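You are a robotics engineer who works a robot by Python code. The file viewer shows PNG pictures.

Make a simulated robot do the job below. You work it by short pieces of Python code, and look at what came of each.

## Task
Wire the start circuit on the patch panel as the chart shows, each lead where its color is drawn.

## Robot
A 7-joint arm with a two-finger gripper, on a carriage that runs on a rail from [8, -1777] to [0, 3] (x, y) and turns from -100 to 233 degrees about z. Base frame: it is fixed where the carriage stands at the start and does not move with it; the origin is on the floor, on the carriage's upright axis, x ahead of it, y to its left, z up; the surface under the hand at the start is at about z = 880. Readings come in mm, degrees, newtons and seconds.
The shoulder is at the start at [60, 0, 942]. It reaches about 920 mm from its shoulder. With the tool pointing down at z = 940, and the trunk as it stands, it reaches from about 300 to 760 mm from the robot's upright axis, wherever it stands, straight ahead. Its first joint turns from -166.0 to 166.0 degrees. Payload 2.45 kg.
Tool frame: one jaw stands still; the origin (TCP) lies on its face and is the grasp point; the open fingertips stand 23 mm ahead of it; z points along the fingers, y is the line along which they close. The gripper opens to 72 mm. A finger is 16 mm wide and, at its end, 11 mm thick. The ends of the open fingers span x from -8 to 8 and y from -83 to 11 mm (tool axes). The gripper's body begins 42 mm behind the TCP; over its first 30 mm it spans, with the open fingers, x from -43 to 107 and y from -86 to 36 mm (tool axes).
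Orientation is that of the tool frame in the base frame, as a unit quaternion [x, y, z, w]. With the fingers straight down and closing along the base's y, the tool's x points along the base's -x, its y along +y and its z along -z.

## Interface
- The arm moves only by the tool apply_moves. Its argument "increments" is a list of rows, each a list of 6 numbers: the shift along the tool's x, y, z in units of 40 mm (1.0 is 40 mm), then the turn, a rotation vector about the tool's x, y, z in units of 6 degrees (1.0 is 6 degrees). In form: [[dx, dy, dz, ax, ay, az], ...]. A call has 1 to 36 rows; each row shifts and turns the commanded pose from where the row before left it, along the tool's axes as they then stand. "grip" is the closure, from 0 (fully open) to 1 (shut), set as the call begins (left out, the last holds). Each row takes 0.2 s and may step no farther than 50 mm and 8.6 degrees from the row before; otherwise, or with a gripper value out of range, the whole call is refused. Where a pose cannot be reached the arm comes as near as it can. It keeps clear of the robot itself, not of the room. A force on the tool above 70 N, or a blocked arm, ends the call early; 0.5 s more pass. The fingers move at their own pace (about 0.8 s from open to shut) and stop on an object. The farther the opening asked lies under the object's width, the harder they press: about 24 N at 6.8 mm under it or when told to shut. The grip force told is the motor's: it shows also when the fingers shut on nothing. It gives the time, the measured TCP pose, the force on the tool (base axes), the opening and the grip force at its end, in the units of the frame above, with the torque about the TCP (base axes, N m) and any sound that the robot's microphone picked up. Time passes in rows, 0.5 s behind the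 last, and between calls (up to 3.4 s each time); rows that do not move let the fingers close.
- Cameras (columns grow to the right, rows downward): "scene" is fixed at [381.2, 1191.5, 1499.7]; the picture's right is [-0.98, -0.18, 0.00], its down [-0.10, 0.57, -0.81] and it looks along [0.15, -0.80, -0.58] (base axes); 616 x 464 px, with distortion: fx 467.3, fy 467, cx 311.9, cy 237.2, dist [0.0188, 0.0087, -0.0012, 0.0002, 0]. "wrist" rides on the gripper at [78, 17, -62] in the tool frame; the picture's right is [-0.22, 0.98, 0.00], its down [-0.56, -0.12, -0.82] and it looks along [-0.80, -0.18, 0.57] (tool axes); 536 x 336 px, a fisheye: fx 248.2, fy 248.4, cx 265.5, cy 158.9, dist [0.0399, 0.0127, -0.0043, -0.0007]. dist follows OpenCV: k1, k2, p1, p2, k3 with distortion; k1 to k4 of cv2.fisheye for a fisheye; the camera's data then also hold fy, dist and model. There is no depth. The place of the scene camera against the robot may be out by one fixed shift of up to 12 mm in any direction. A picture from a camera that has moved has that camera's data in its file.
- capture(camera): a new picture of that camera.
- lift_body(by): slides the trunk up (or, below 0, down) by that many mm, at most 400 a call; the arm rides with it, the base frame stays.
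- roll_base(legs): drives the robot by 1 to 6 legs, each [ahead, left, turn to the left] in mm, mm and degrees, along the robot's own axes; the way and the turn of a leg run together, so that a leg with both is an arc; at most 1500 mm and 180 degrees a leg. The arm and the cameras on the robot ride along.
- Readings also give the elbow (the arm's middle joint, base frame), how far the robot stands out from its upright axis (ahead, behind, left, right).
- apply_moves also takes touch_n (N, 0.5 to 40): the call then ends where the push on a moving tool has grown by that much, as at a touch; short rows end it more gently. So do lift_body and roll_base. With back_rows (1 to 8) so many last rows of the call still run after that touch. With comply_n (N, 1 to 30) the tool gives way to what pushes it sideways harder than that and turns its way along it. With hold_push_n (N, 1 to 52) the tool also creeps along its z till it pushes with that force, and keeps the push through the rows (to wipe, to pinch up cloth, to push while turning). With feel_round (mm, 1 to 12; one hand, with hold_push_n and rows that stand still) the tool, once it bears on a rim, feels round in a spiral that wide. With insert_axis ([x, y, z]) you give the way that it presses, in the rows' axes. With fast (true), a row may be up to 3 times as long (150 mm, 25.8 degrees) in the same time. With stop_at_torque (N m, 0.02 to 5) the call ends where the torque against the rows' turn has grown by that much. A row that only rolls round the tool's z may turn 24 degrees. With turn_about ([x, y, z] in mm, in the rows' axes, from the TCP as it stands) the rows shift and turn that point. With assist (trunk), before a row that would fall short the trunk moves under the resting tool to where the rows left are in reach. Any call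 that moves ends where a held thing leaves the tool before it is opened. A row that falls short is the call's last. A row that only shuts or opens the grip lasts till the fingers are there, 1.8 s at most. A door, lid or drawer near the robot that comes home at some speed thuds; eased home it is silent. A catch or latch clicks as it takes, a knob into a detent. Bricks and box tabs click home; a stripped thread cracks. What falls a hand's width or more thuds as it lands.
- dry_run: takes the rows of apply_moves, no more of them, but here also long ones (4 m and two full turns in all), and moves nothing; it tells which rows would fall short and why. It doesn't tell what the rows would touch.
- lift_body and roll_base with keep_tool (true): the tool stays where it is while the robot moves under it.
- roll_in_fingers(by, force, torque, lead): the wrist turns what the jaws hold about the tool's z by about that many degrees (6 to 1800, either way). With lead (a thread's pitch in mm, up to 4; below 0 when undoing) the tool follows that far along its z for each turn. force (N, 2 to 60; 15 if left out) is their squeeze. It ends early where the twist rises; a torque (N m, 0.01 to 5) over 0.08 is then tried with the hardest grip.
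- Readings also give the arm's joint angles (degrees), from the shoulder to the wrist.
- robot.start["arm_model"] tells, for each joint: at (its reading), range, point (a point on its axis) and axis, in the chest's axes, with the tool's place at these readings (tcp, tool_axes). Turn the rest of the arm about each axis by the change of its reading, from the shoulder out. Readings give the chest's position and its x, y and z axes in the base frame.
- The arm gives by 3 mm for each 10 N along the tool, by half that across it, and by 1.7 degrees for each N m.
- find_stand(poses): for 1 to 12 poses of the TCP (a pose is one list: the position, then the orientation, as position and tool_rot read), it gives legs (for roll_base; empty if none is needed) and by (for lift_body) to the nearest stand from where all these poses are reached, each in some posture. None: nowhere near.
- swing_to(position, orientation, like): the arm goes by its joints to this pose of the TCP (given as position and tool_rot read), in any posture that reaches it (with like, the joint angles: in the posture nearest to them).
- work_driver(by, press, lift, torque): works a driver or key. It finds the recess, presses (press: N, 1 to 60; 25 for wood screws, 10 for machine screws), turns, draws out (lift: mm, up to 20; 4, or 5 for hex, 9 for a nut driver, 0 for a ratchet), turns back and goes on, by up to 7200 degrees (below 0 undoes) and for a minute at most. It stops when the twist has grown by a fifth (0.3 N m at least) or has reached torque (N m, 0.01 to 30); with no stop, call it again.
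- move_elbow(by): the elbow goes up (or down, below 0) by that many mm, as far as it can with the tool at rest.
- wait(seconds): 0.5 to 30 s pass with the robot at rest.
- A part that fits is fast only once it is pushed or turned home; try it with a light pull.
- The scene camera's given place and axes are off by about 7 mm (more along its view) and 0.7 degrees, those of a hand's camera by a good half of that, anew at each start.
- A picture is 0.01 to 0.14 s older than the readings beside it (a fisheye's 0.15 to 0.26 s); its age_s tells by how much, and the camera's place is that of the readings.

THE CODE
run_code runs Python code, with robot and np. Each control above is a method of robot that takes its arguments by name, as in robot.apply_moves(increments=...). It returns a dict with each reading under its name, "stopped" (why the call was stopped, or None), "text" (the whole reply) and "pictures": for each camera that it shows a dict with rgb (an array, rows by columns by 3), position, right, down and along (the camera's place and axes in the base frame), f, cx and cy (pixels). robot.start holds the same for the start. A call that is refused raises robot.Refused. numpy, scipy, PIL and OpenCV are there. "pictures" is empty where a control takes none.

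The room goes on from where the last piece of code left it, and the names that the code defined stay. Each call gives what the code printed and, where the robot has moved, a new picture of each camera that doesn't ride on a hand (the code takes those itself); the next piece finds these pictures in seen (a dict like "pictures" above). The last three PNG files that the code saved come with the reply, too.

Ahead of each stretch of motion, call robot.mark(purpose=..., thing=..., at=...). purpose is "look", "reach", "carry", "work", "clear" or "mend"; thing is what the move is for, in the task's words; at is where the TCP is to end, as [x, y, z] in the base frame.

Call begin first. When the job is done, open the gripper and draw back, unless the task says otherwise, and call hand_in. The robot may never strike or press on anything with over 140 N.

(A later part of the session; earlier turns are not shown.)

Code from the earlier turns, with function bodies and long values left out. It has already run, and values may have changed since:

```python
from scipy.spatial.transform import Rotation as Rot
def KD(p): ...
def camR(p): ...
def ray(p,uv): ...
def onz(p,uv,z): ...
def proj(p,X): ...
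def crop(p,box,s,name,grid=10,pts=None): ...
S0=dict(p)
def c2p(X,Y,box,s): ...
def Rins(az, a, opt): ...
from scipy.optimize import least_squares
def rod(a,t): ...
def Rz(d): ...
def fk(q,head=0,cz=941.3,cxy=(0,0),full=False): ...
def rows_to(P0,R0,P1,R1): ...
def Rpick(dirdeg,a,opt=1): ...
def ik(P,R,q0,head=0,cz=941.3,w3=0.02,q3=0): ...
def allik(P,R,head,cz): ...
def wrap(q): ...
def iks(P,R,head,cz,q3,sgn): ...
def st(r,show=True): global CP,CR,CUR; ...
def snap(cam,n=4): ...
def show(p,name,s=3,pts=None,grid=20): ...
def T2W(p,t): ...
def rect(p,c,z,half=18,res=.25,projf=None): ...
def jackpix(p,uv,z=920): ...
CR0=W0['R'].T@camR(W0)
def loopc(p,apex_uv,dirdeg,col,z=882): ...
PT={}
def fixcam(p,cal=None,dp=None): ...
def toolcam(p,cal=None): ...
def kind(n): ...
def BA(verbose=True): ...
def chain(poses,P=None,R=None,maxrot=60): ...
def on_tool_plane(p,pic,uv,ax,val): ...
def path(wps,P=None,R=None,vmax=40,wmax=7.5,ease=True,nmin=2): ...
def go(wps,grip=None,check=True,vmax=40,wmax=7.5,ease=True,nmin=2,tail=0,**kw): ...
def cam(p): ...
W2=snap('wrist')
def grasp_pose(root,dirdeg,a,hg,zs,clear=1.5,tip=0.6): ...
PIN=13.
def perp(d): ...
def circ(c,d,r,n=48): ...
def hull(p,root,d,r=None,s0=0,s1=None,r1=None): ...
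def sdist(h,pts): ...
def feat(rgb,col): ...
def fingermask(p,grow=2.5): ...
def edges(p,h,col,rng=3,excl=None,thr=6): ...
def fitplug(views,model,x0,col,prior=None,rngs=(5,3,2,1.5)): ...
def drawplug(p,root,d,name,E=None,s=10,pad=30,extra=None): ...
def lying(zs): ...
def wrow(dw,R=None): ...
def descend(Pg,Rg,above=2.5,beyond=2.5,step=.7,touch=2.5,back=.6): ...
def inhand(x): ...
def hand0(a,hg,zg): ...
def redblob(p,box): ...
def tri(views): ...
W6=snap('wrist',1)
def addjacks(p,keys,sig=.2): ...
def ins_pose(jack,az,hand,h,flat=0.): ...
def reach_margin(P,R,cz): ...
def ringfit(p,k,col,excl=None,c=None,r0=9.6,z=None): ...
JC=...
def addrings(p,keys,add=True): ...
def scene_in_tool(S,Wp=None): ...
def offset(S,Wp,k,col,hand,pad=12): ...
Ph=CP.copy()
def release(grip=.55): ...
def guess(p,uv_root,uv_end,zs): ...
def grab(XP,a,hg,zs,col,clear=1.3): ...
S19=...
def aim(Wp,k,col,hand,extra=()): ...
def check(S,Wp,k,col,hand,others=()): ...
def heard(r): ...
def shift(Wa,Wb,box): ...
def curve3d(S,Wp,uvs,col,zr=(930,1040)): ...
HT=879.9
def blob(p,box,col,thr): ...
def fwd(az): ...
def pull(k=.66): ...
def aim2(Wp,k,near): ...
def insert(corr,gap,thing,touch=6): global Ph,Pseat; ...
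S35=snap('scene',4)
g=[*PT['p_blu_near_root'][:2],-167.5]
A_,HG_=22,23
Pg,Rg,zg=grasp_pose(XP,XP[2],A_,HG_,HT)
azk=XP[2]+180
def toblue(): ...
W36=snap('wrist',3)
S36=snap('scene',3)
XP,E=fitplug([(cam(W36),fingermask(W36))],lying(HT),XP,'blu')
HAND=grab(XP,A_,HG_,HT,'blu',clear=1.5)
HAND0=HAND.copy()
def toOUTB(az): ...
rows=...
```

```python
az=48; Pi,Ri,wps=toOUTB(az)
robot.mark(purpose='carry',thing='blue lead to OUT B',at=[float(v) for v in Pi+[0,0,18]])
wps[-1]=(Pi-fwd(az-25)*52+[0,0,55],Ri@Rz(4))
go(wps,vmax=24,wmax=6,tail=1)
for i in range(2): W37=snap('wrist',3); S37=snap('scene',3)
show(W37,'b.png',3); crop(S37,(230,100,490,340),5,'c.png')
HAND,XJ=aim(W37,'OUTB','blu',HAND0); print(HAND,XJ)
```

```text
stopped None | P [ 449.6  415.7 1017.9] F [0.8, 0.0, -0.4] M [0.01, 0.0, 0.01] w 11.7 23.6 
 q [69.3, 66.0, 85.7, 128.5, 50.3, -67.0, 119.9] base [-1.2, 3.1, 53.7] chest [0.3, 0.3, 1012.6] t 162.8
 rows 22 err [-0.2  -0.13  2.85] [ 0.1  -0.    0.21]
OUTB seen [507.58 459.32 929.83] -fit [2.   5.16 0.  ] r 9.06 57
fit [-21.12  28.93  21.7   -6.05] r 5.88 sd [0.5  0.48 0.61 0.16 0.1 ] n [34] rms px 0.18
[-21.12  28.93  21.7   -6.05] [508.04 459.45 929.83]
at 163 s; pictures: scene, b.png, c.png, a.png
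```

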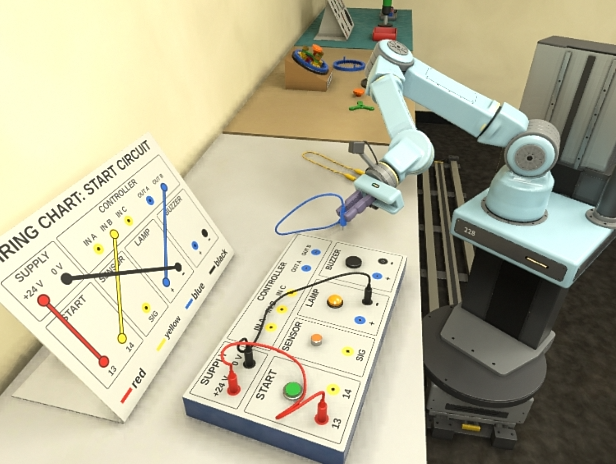

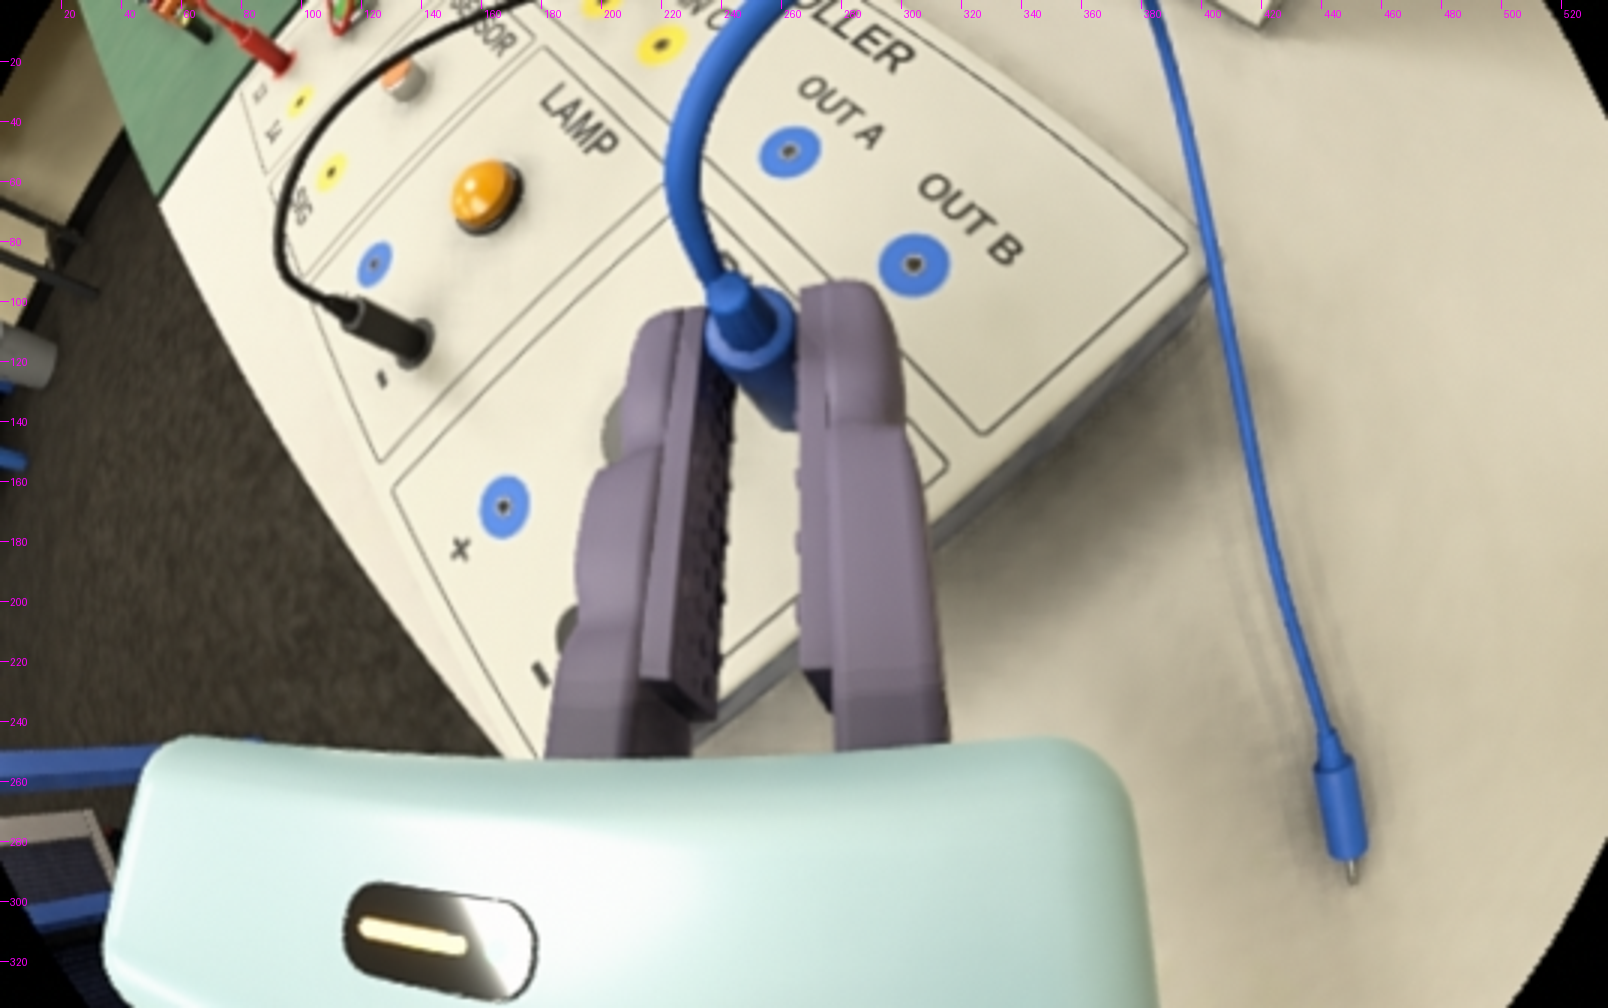

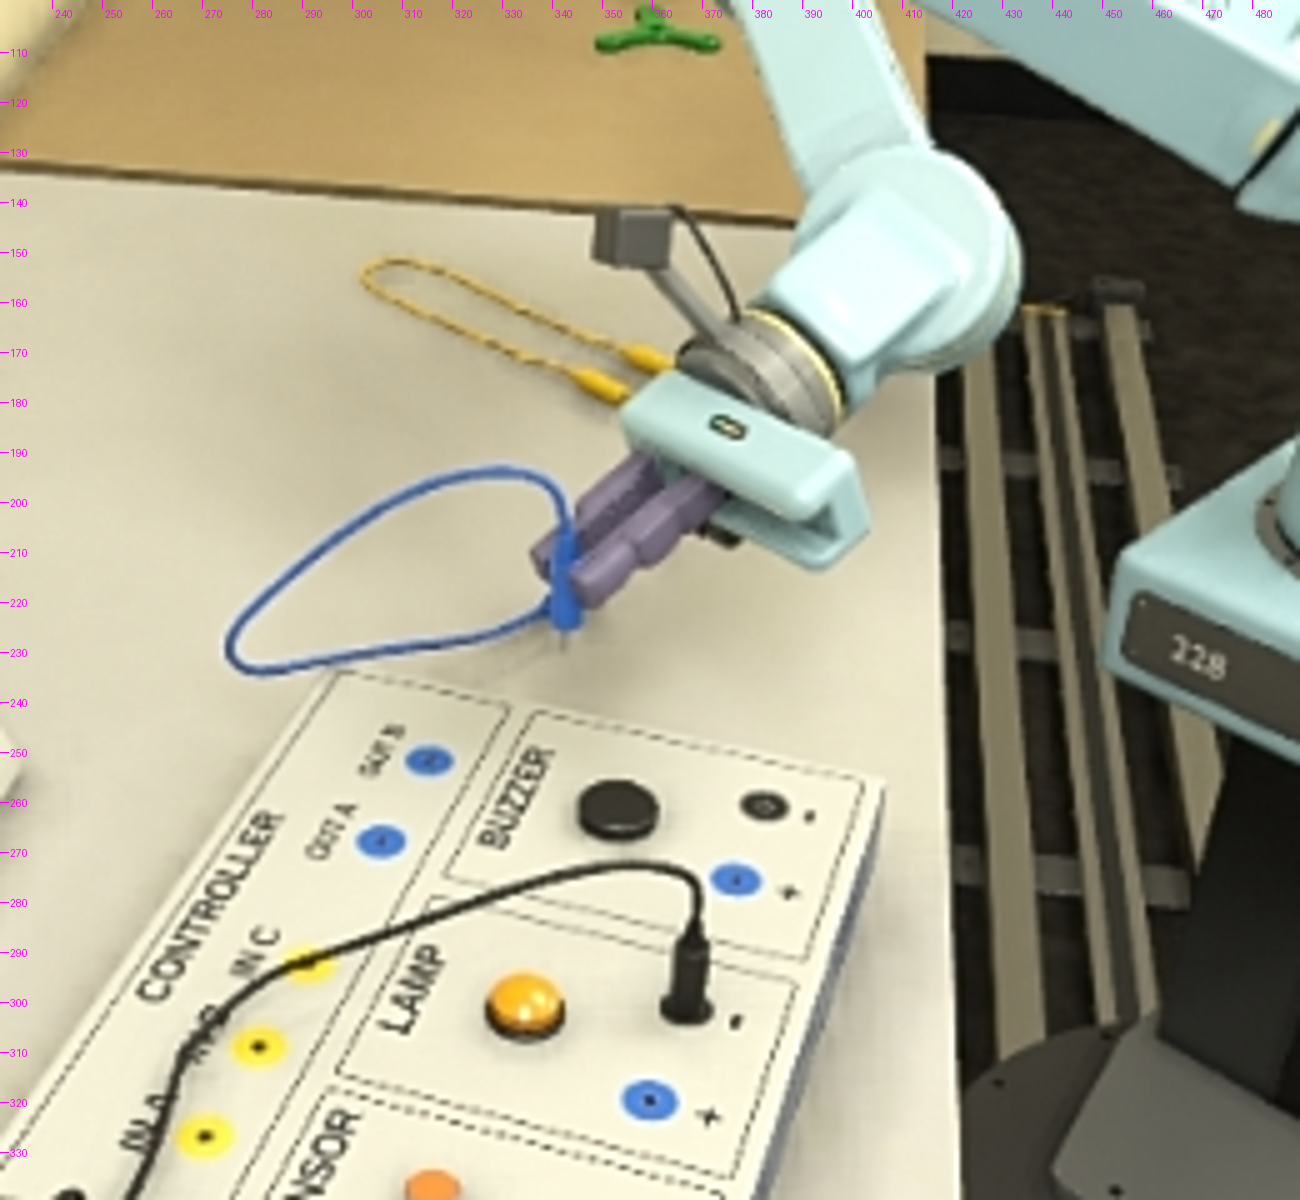

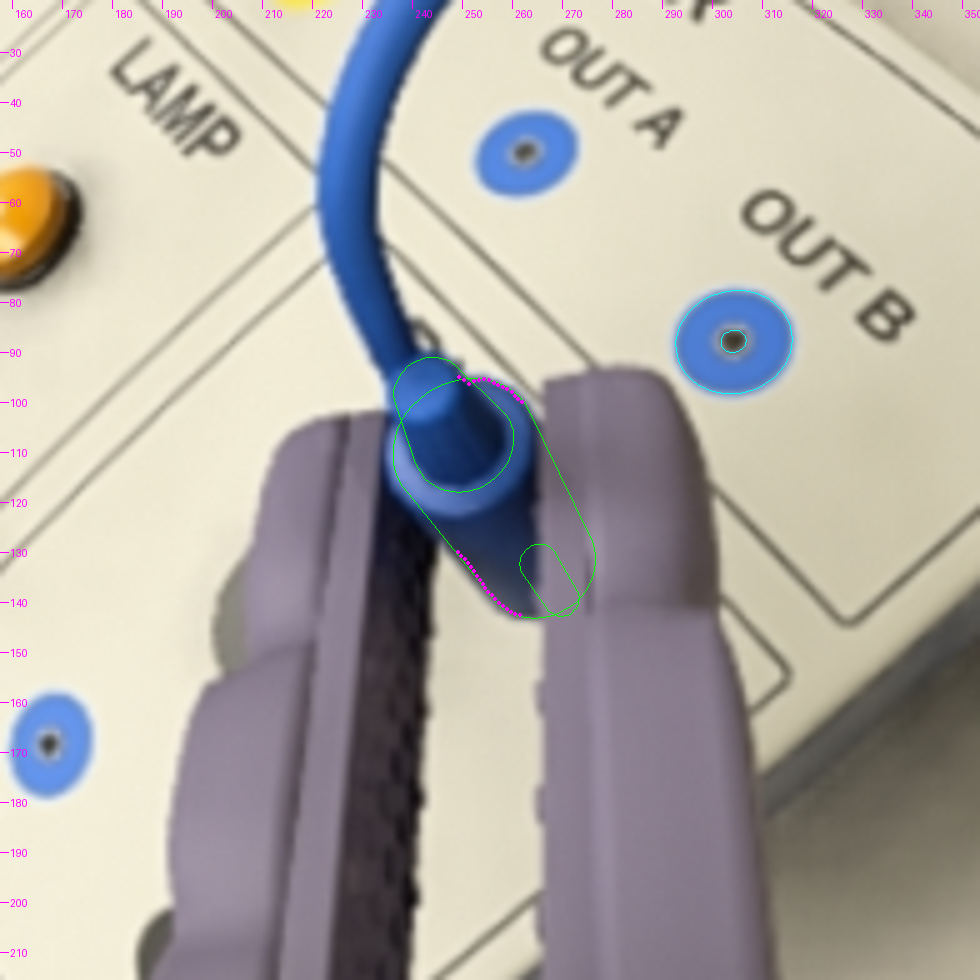

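```python
def pnp(Wp,keys,prior=(6,1.)):
    c=fixcam(Wp); ex=fingermask(Wp); uv=[];X=[]
    for k in keys:
        try:
            Y,r,n=ringfit(Wp,k,JC[k],ex,c,r0=9.3)
            sv=PT[k].copy(); PT[k]=Y
            try: Y,r,n=ringfit(Wp,k,JC[k],ex,c,r0=9.3)
            finally: PT[k]=sv
        except Exception as e: continue
        if n>=15 and 8.3<r<9.8: uv.append(proj(c,Y)[0]); X.append(PT[k])
        print(k,(Y-PT[k])[:2],round(r,2),n,end=' | ')
    t=toolcam(Wp); Rt0=camR(c)@camR(t).T; Pt0=c['position']-Rt0@t['position']
    def mk(x):
        Rt=Rot.from_rotvec(np.radians(x[3:])).as_matrix()@Rt0; Pt=Pt0+x[:3]; q=dict(c); q['position']=Pt+Rt@t['position']; q['right'],q['down'],q['along']=(Rt@camR(t)).T; return q,Pt,Rt
    s=least_squares(lambda x:np.r_[((proj(mk(x)[0],X)-uv)/.25).ravel(),x[:3]/prior[0],x[3:]/prior[1]],np.zeros(6),loss='soft_l1')
    q,Pt,Rt=mk(s.x); print('\ntrue-read',Pt-Wp['P'],np.degrees(Rot.from_matrix(Rt@Wp['R'].T).as_rotvec()),'sd',np.sqrt(np.diag(np.linalg.inv(s.jac.T@s.jac))),'res',np.abs(s.fun[:-6]).max()*.25)
    return q,Pt,Rt
Wq,Pt,Rt=pnp(W37,['OUTB','OUTA','INC','B+','L+','SIG','14'])
root,d=inhand(HAND); drawplug(cam(S37),Pt+Rt@root,Rt@d,'a.png',pad=12)
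XL=guess(W37,c2p(1348,850,(0,0),3),c2p(1328,735,(0,0),3),HT); print(XL)
```

```text
OUTB [1.99 5.18] 9.06 57 | OUTA [1.78 5.58] 9.04 57 | INC [1.76 6.64] 9.31 46 | B+ [2.45 3.43] 8.9 57 | L+ [1.   4.71] 8.74 39 | SIG [0.21 6.14] 9.34 34 | 14 [-0.28  8.43] 9.19 20 | 
true-read [-2.03 -4.3   1.97] [-0.48  0.56 -0.42] sd [0.47 0.22 0.48 0.1  0.19 0.07] res 0.06565893246380483
[np.float64(464.7818175996098), np.float64(258.4103850496416), np.float64(-126.38573906841798)]
at 163 s; pictures: a.png
```

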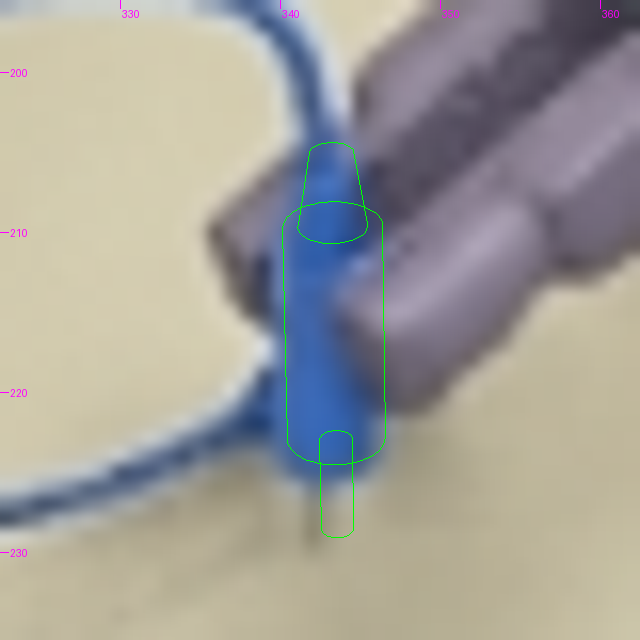

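```python
for S in (S0,S19,S36,S37):
    print([ (k,(ringfit(S,k,JC[k],None,cam(S),r0=9.3)[0]-PT[k])[:2].round(1).tolist()) for k in ('OUTB','OUTA','B+','L+','SIG','INB')])
print('cam in tool',CR.T@(W37['position']-CP), np.degrees(Rot.from_matrix(camR(W37)@(CR@CR0).T).as_rotvec()))
p_,R_=fk(CUR['joint angles'],53.7,CUR['chest position'][2]); print('fk-read',p_-CP,np.degrees(Rot.from_matrix(R_@CR.T).as_rotvec()))
drawplug(cam(S37),CP+CR@root,CR@d,'a.png',pad=12)
Wn=snap('wrist',2); print(shift(W37,Wn,(290,70,330,110)), Wn['position']-W37['position'])
```

```text
[('OUTB', [0.1, 0.3]), ('OUTA', [0.1, 0.0]), ('B+', [-0.1, -0.2]), ('L+', [-0.1, 0.0]), ('SIG', [-0.0, -0.1]), ('INB', [-0.0, -0.1])]
[('OUTB', [0.1, 0.3]), ('OUTA', [-0.0, 0.1]), ('B+', [-0.0, -0.1]), ('L+', [-0.0, 0.0]), ('SIG', [-0.0, -0.1]), ('INB', [0.1, -0.2])]
[('OUTB', [0.2, 0.3]), ('OUTA', [0.0, 0.0]), ('B+', [-0.1, -0.1]), ('L+', [-0.1, 0.0]), ('SIG', [-0.0, -0.0]), ('INB', [0.0, -0.1])]
[('OUTB', [0.1, 0.3]), ('OUTA', [0.0, 0.1]), ('B+', [-0.1, -0.2]), ('L+', [0.0, 0.0]), ('SIG', [-0.1, -0.0]), ('INB', [0.1, -0.1])]
cam in tool [ 77.87  16.49 -63.23] [ 0.17 -0.14  0.  ]
fk-read [-2.18  1.55  0.19] [ 0.04 -0.13  0.14]
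[0. 0.] [0. 0. 0.]
at 163 s; pictures: a.png
```

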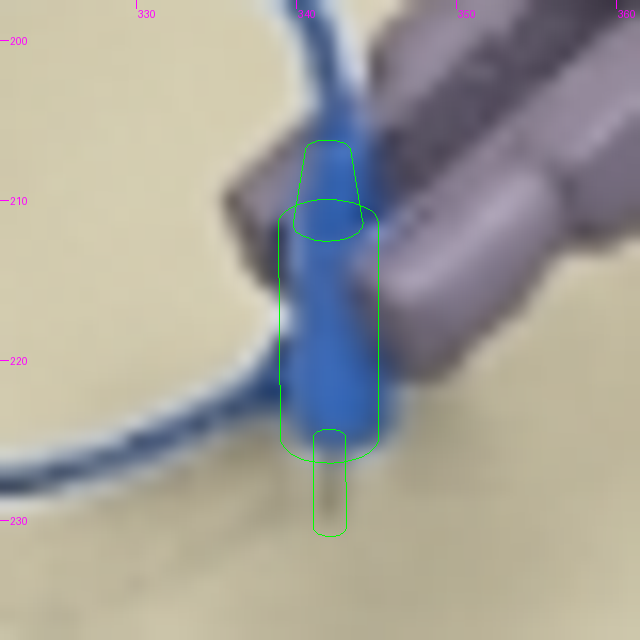

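```python
HAND=np.array([-21.1,28.85,22.0,-6.15])
dR=Rt@CR.T; dP=Pt-CP
Pi,Ri=ins_pose(PT['OUTB'],48,HAND,0); Pi_r=Pi-dP*[1,1,.5]; Ri_r=Rot.from_rotvec(-.7*Rot.from_matrix(dR).as_rotvec()).as_matrix()@Ri
go([(Pi_r-fwd(30)*16+[0,0,33],Ri_r@Rz(1)),(Pi_r+[0,0,18],Ri_r)],vmax=12,wmax=3,tail=2)
W38=snap('wrist',3); S38=snap('scene',4)
Wq,Pt,Rt=pnp(W38,['OUTB','OUTA','INC','B+','L+'])
root,d=inhand(HAND); print('pnp tip-jack',Pt+Rt@(root+PIN*d)-PT['OUTB'],Rt@d)
off=check(S38,W38,'OUTB','blu',HAND,others=['OUTA']); show(W38,'c.png',2); crop(S38,(300,228,330,262),28,'a.png',pts=proj(cam(S38),[PT['OUTB']+[0,0,h] for h in (0,6,19,49)]))
```

```text
stopped None | P [498.  440.1 975.4] F [0.2, 0.3, -0.2] M [0.02, 0.01, 0.01] w 11.7 24.0 
 q [65.6, 71.9, 79.6, 119.5, 41.4, -61.6, 113.1] base [-1.2, 3.1, 53.7] chest [0.3, 0.3, 1012.6] t 164.6
 rows 9 err [-1.56 -0.25 -1.82] [ 0.3  -0.1  -0.34]
OUTB [ 0.46 -0.74] 9.33 12 | OUTA [ 0.4 -0.8] 9.17 51 | INC [ 0.41 -1.26] 9.27 58 | B+ [ 0.83 -0.69] 9.04 66 | L+ [ 0.93 -0.98] 8.81 45 | 
true-read [-0.47 -0.18  0.94] [ 0.03 -0.08  0.11] sd [0.44 0.28 0.48 0.16 0.19 0.13] res 0.06686791368086631
pnp tip-jack [0.4  4.38 3.42] [ 0.01  0.01 -1.  ]
OUTB [ 0.5  -0.74  0.  ] 9.39 15
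OUTA [ 0.39 -0.79  0.  ] 9.17 51
tip-jack [0.43 4.68 2.94] axis [ 0.01  0.01 -1.  ]
at 165 s; pictures: scene, b.png, c.png, a.png
```

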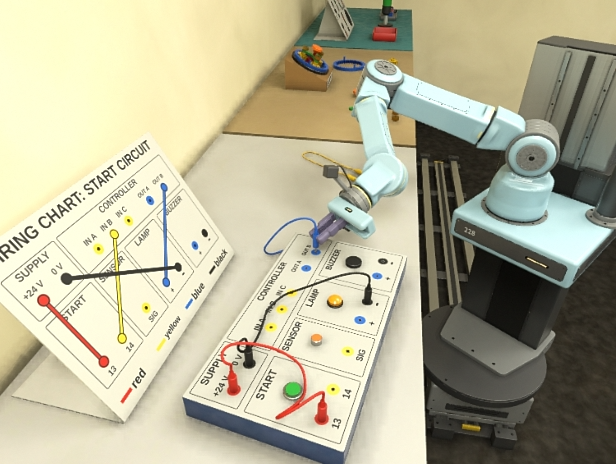

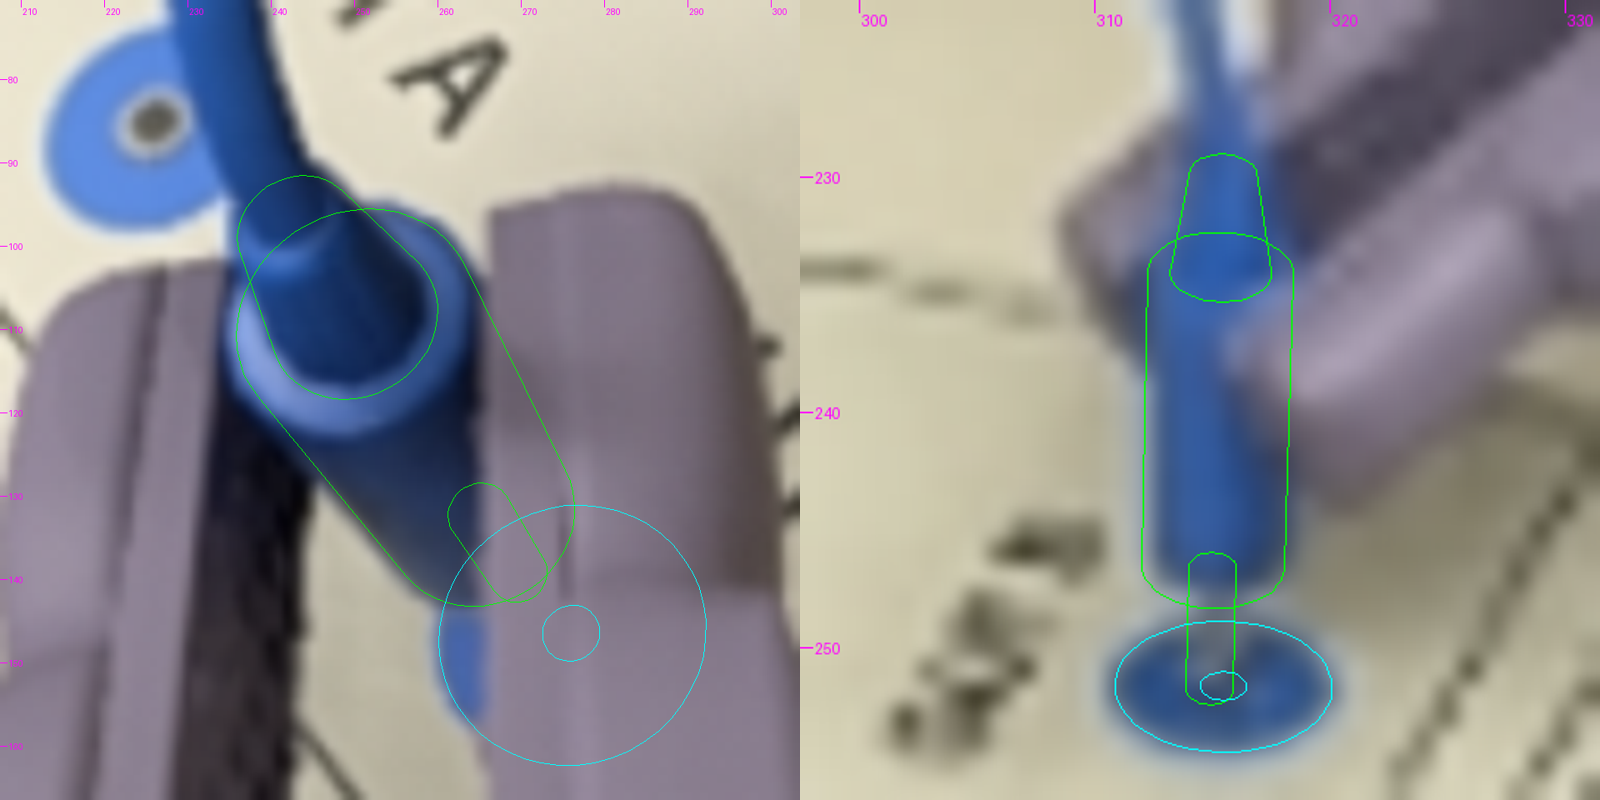

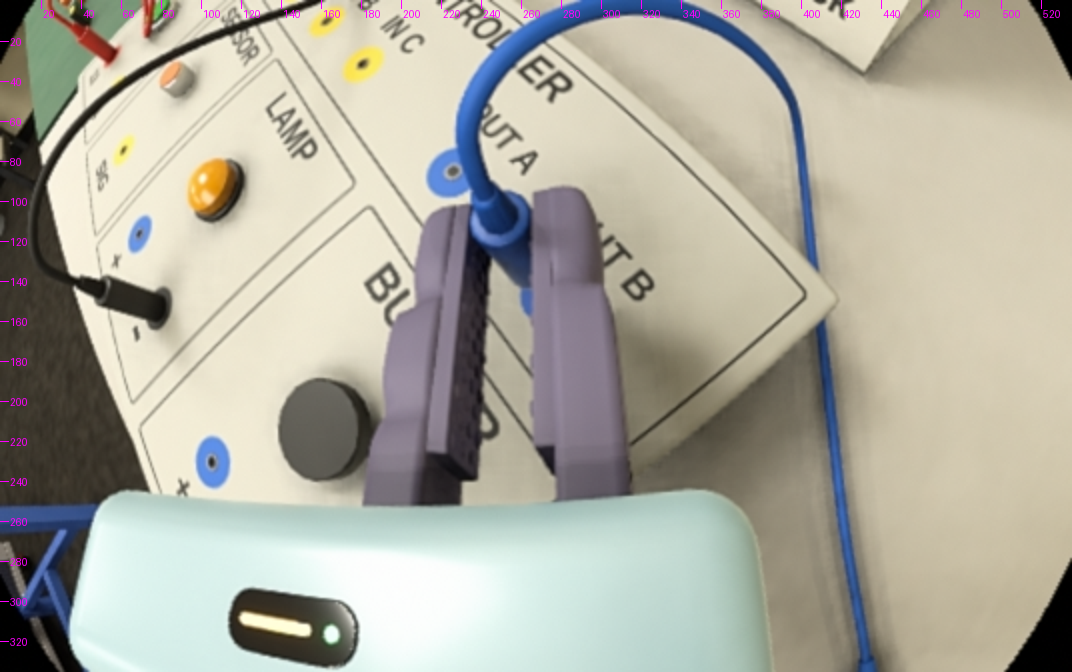

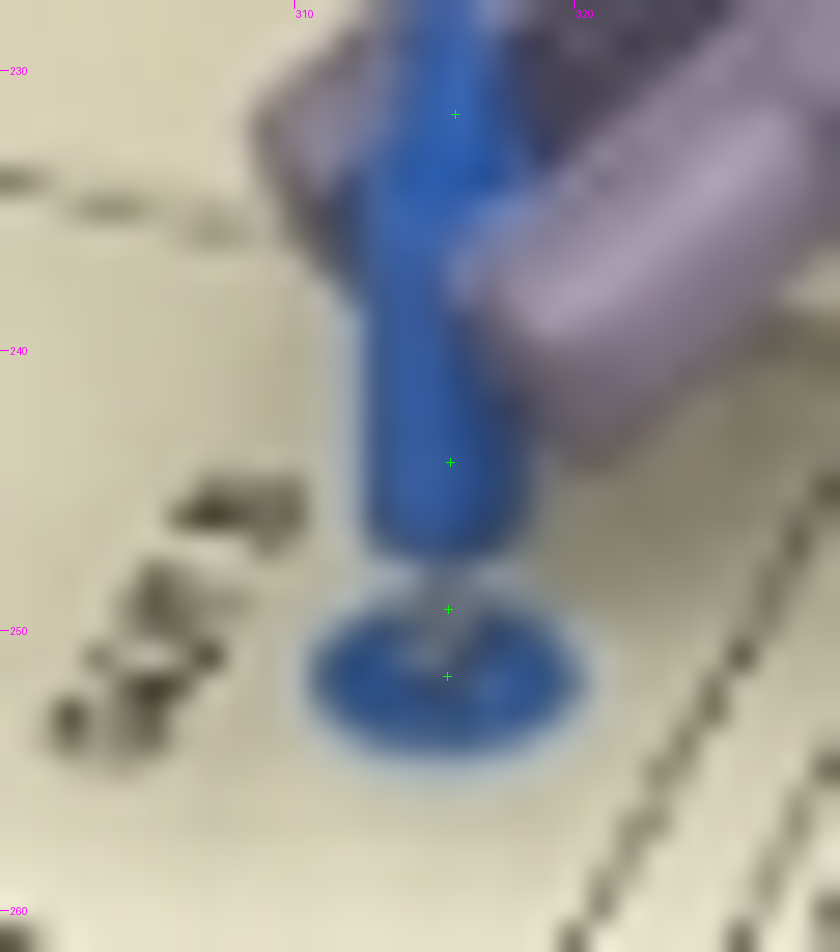

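```python
st(robot.apply_moves(increments=[wrow([-.15,-2.2,0])]*2+[[0.]*6]))
W39=snap('wrist',3); S39=snap('scene',4)
Wq,Pt,Rt=pnp(W39,['OUTB','OUTA','INC','B+','L+'])
root,d=inhand(HAND); offp=Pt+Rt@(root+PIN*d)-PT['OUTB']; print('pnp tip-jack',offp,Rt@d)
off=check(S39,W39,'OUTB','blu',HAND,others=['OUTA'])
```

```text
stopped None | P [497.7 434.1 975.6] F [-0.3, 0.3, 0.2] M [0.01, 0.03, -0.01] w 11.7 23.7 
 q [66.4, 71.7, 79.7, 119.9, 41.3, -61.2, 112.9] base [-1.2, 3.1, 53.7] chest [0.2, 0.2, 1012.6] t 165.3
OUTB [ 0.41 -2.32] 9.35 17 | OUTA [ 0.46 -2.21] 9.19 62 | INC [ 0.71 -2.02] 9.33 57 | B+ [-0.21 -2.13] 9.1 65 | L+ [ 0.25 -1.48] 8.9 44 | 
true-read [0.01 3.04 0.64] [ 0.06 -0.07  0.1 ] sd [0.26 0.2  0.52 0.16 0.15 0.08] res 0.19894915136106306
pnp tip-jack [0.58 1.63 3.33] [ 0.01  0.01 -1.  ]
OUTB [ 0.44 -2.34  0.  ] 9.39 19
OUTA [ 0.46 -2.2   0.  ] 9.2 62
tip-jack [0.46 1.23 4.02] axis [ 0.01  0.01 -1.  ]
at 165 s; pictures: scene, b.png
```

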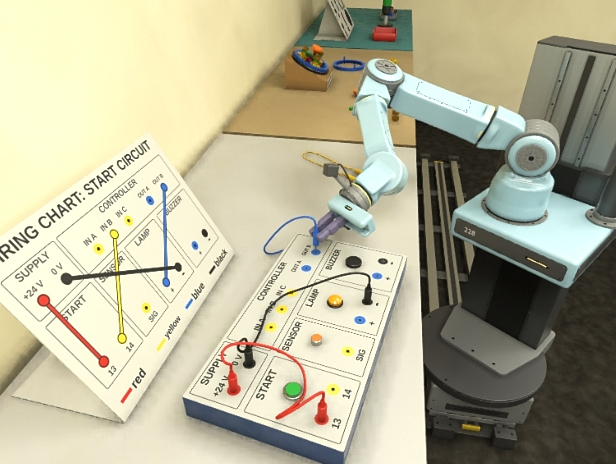

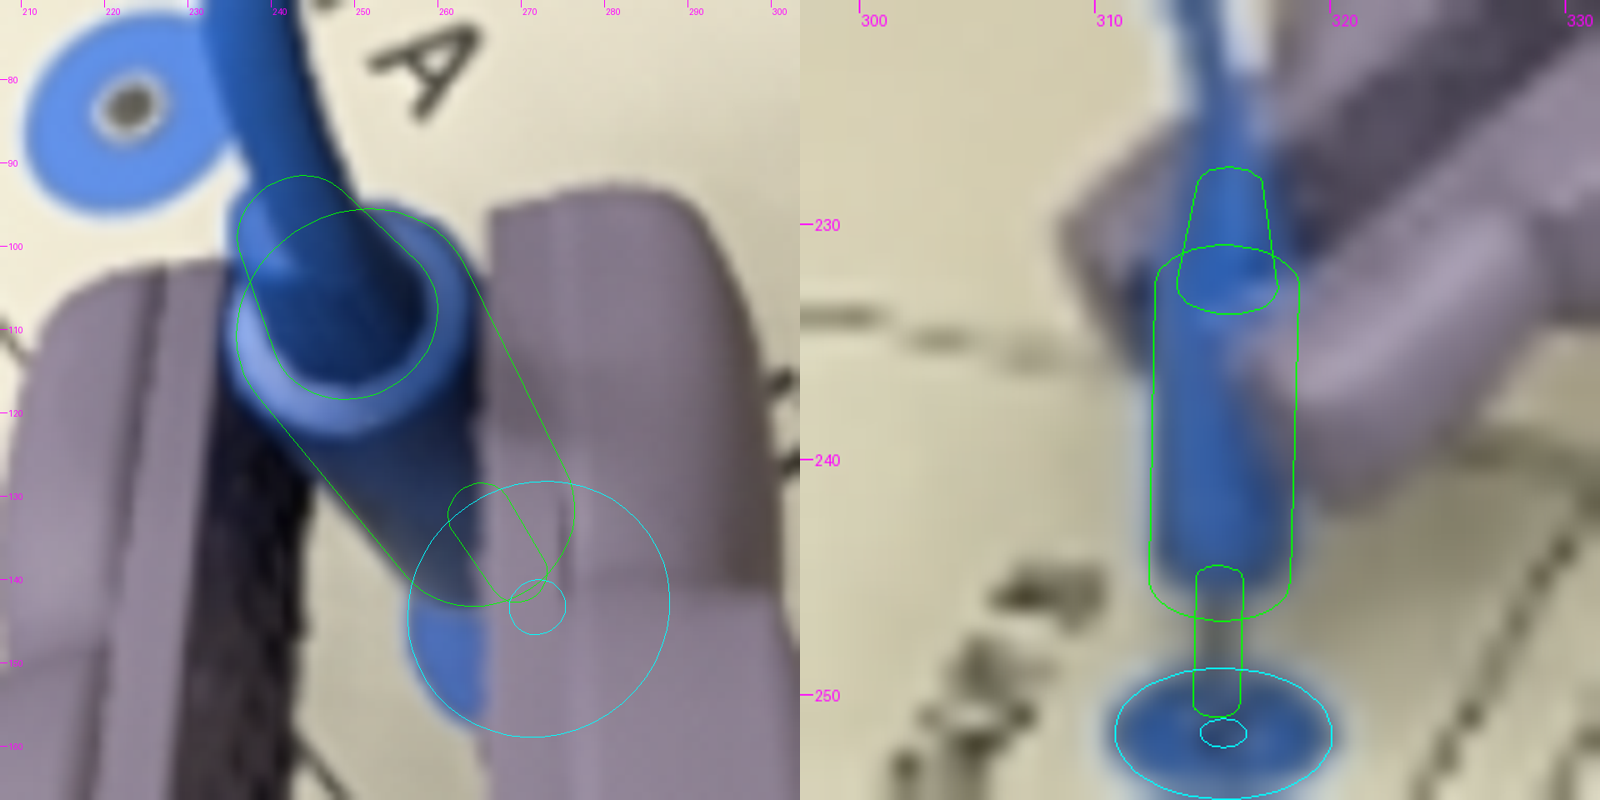

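```python
ok=insert([-.35,-1.3],3.6,'blue lead into OUT B'); print(ok)
if ok: W40=pull(.42); show(W40,'b.png',2)
else:
    W40=snap('wrist',3); S40=snap('scene',4); off=check(S40,W40,'OUTB','blu',HAND,others=['OUTA'])
```

```text
stopped stopped in row 9: the force on the tool changed by as much as was asked; the commanded pose now lies on the row's line, as far along as the tool got | P [497.2 434.5 971.3] F [0.4, 0.6, 0.4] M [0.05, 0.01, 0.02] w 11.7 24.0 
 q [66.5, 72.6, 79.5, 120.4, 40.1, -61.9, 113.5] base [-1.2, 3.1, 53.7] chest [0.2, 0.4, 1012.5] t 167.6
depth 0.7 []
NOT IN THE HOLE
False
OUTB [ 0.9  -0.07  0.  ] 9.46 24
OUTA [ 0.7  -0.17  0.  ] 9.17 58
tip-jack [ 0.03 -1.18 -1.09] axis [ 0.01  0.02 -1.  ]
at 168 s; pictures: scene, b.png
```

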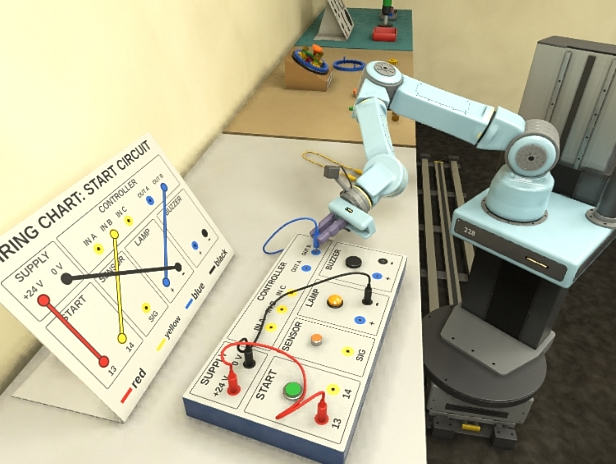

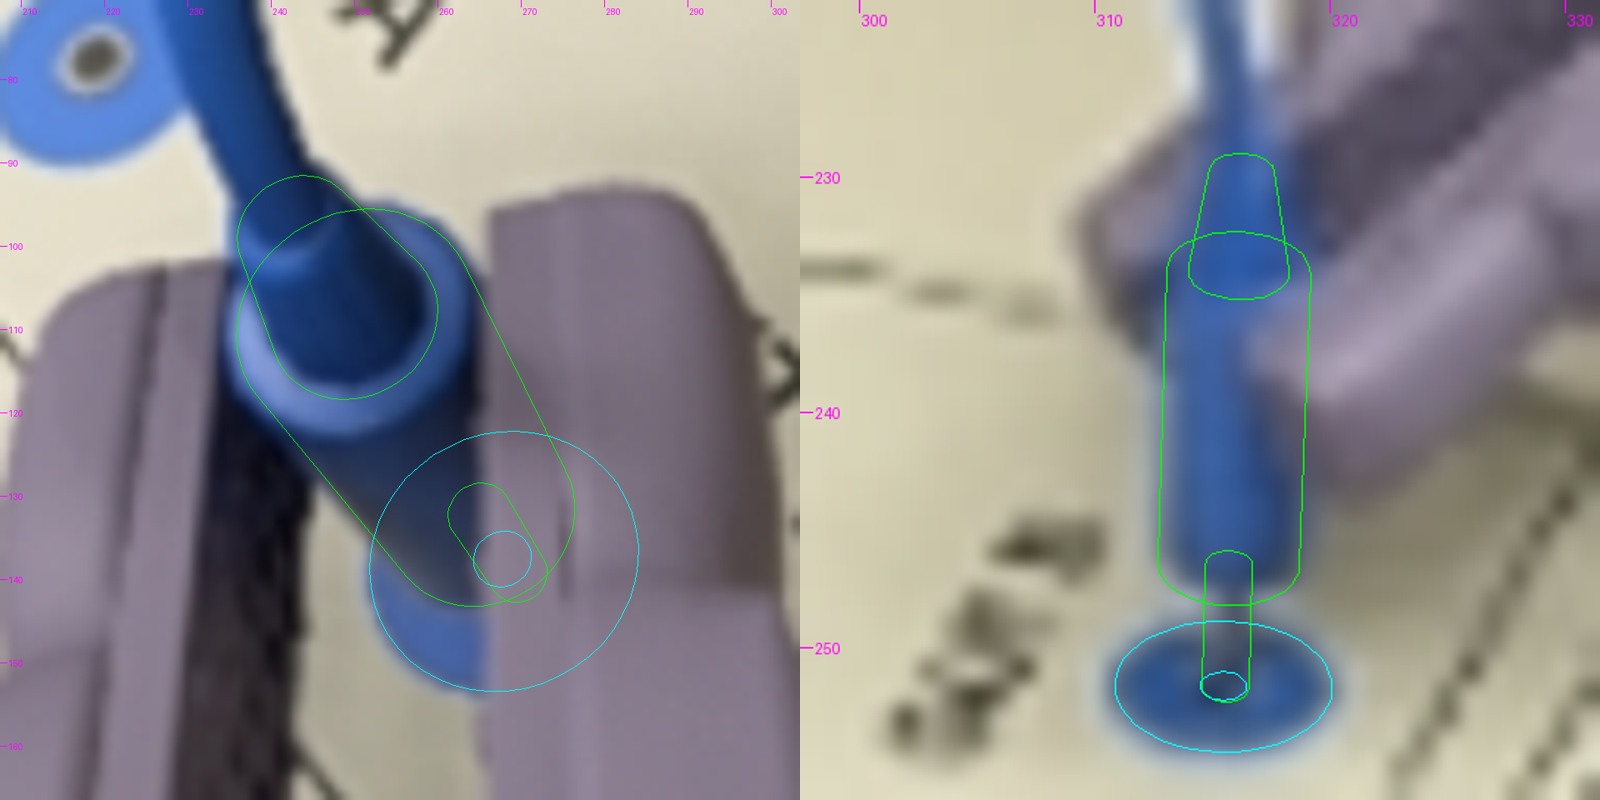

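```python
st(robot.apply_moves(increments=[wrow([0,1.0,.3])]))
ax=[float(v) for v in CR.T@np.array([0,0,-1.])]
r=st(robot.apply_moves(increments=[[0.]*6]*10,hold_push_n=20,feel_round=2,insert_axis=ax)); print([l for l in r['text'].split('\n') if 'went' in l],heard(r)); print('depth',Ph[2]-CP[2]-3.6); Pseat=CP.copy()
W41=snap('wrist',3); S41=snap('scene',3); off=check(S41,W41,'OUTB','blu',HAND,others=['OUTA'])
```

```text
stopped None | P [497.7 434.8 972.4] F [1.1, -0.2, -0.2] M [-0.01, 0.03, 0.0] w 11.7 23.7 
 q [66.2, 72.0, 79.3, 120.1, 41.1, -61.5, 113.2] base [-1.2, 3.1, 53.7] chest [0.2, 0.3, 1012.6] t 168.0
stopped stopped in row 10: it sank and bears again, or is held from two sides; the commanded pose is now the measured one | P [498.7 435.  956.7] F [-2.8, -0.7, 3.8] M [0.0, 0.13, 0.02] w 11.7 23.5 
 q [66.4, 75.5, 78.6, 120.8, 35.5, -63.4, 115.5] base [-1.2, 3.1, 53.7] chest [0.0, 0.2, 1012.3] t 181.1
['the tool went since the first touch: [-0.5, -0.9, -6.8]'] ['heard: snap']
depth 15.299999999999978
OUTB [ 0.2  -1.27  0.  ] 9.0 27
OUTA [ 0.51 -1.34  0.  ] 9.15 66
tip-jack [  0.8    1.38 -15.03] axis [ 0.03  0.05 -1.  ]
at 181 s; pictures: scene, b.png
```

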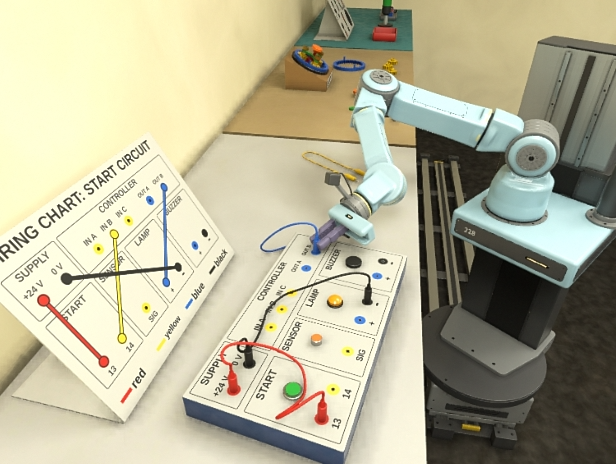

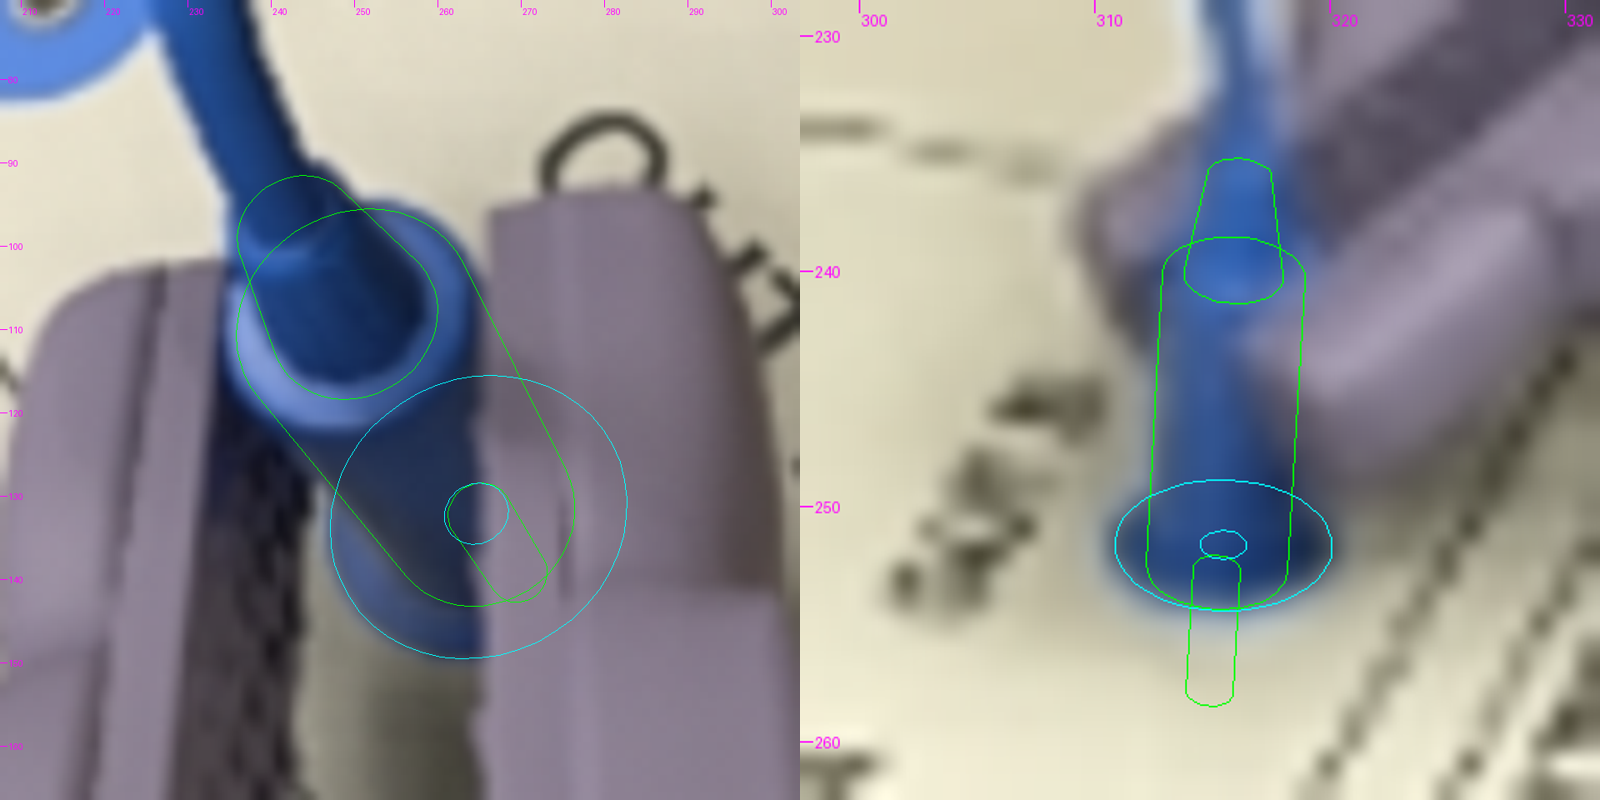

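```python
r=st(robot.apply_moves(increments=[wrow([0,0,1.1])]*3+[[0.]*6]*2)); print('rise',CP[2]-Pseat[2],heard(r))
W42=snap('wrist',3); S42=snap('scene',4); print('ring shift px',shift(W41,W42,(245,128,265,158)))
show(W42,'a.png',3); crop(S42,(230,150,430,300),7,'b.png')
```

```text
stopped None | P [497.6 435.1 958.7] F [-0.5, -0.3, -7.9] M [-0.2, 0.11, 0.02] w 11.7 24.2 
 q [66.3, 74.9, 78.5, 120.7, 36.2, -63.3, 115.3] base [-1.2, 3.1, 53.7] chest [0.4, 0.5, 1012.5] t 182.1
rise 2.0 []
ring shift px [0.22 0.23]
at 182 s; pictures: scene, a.png, b.png
```

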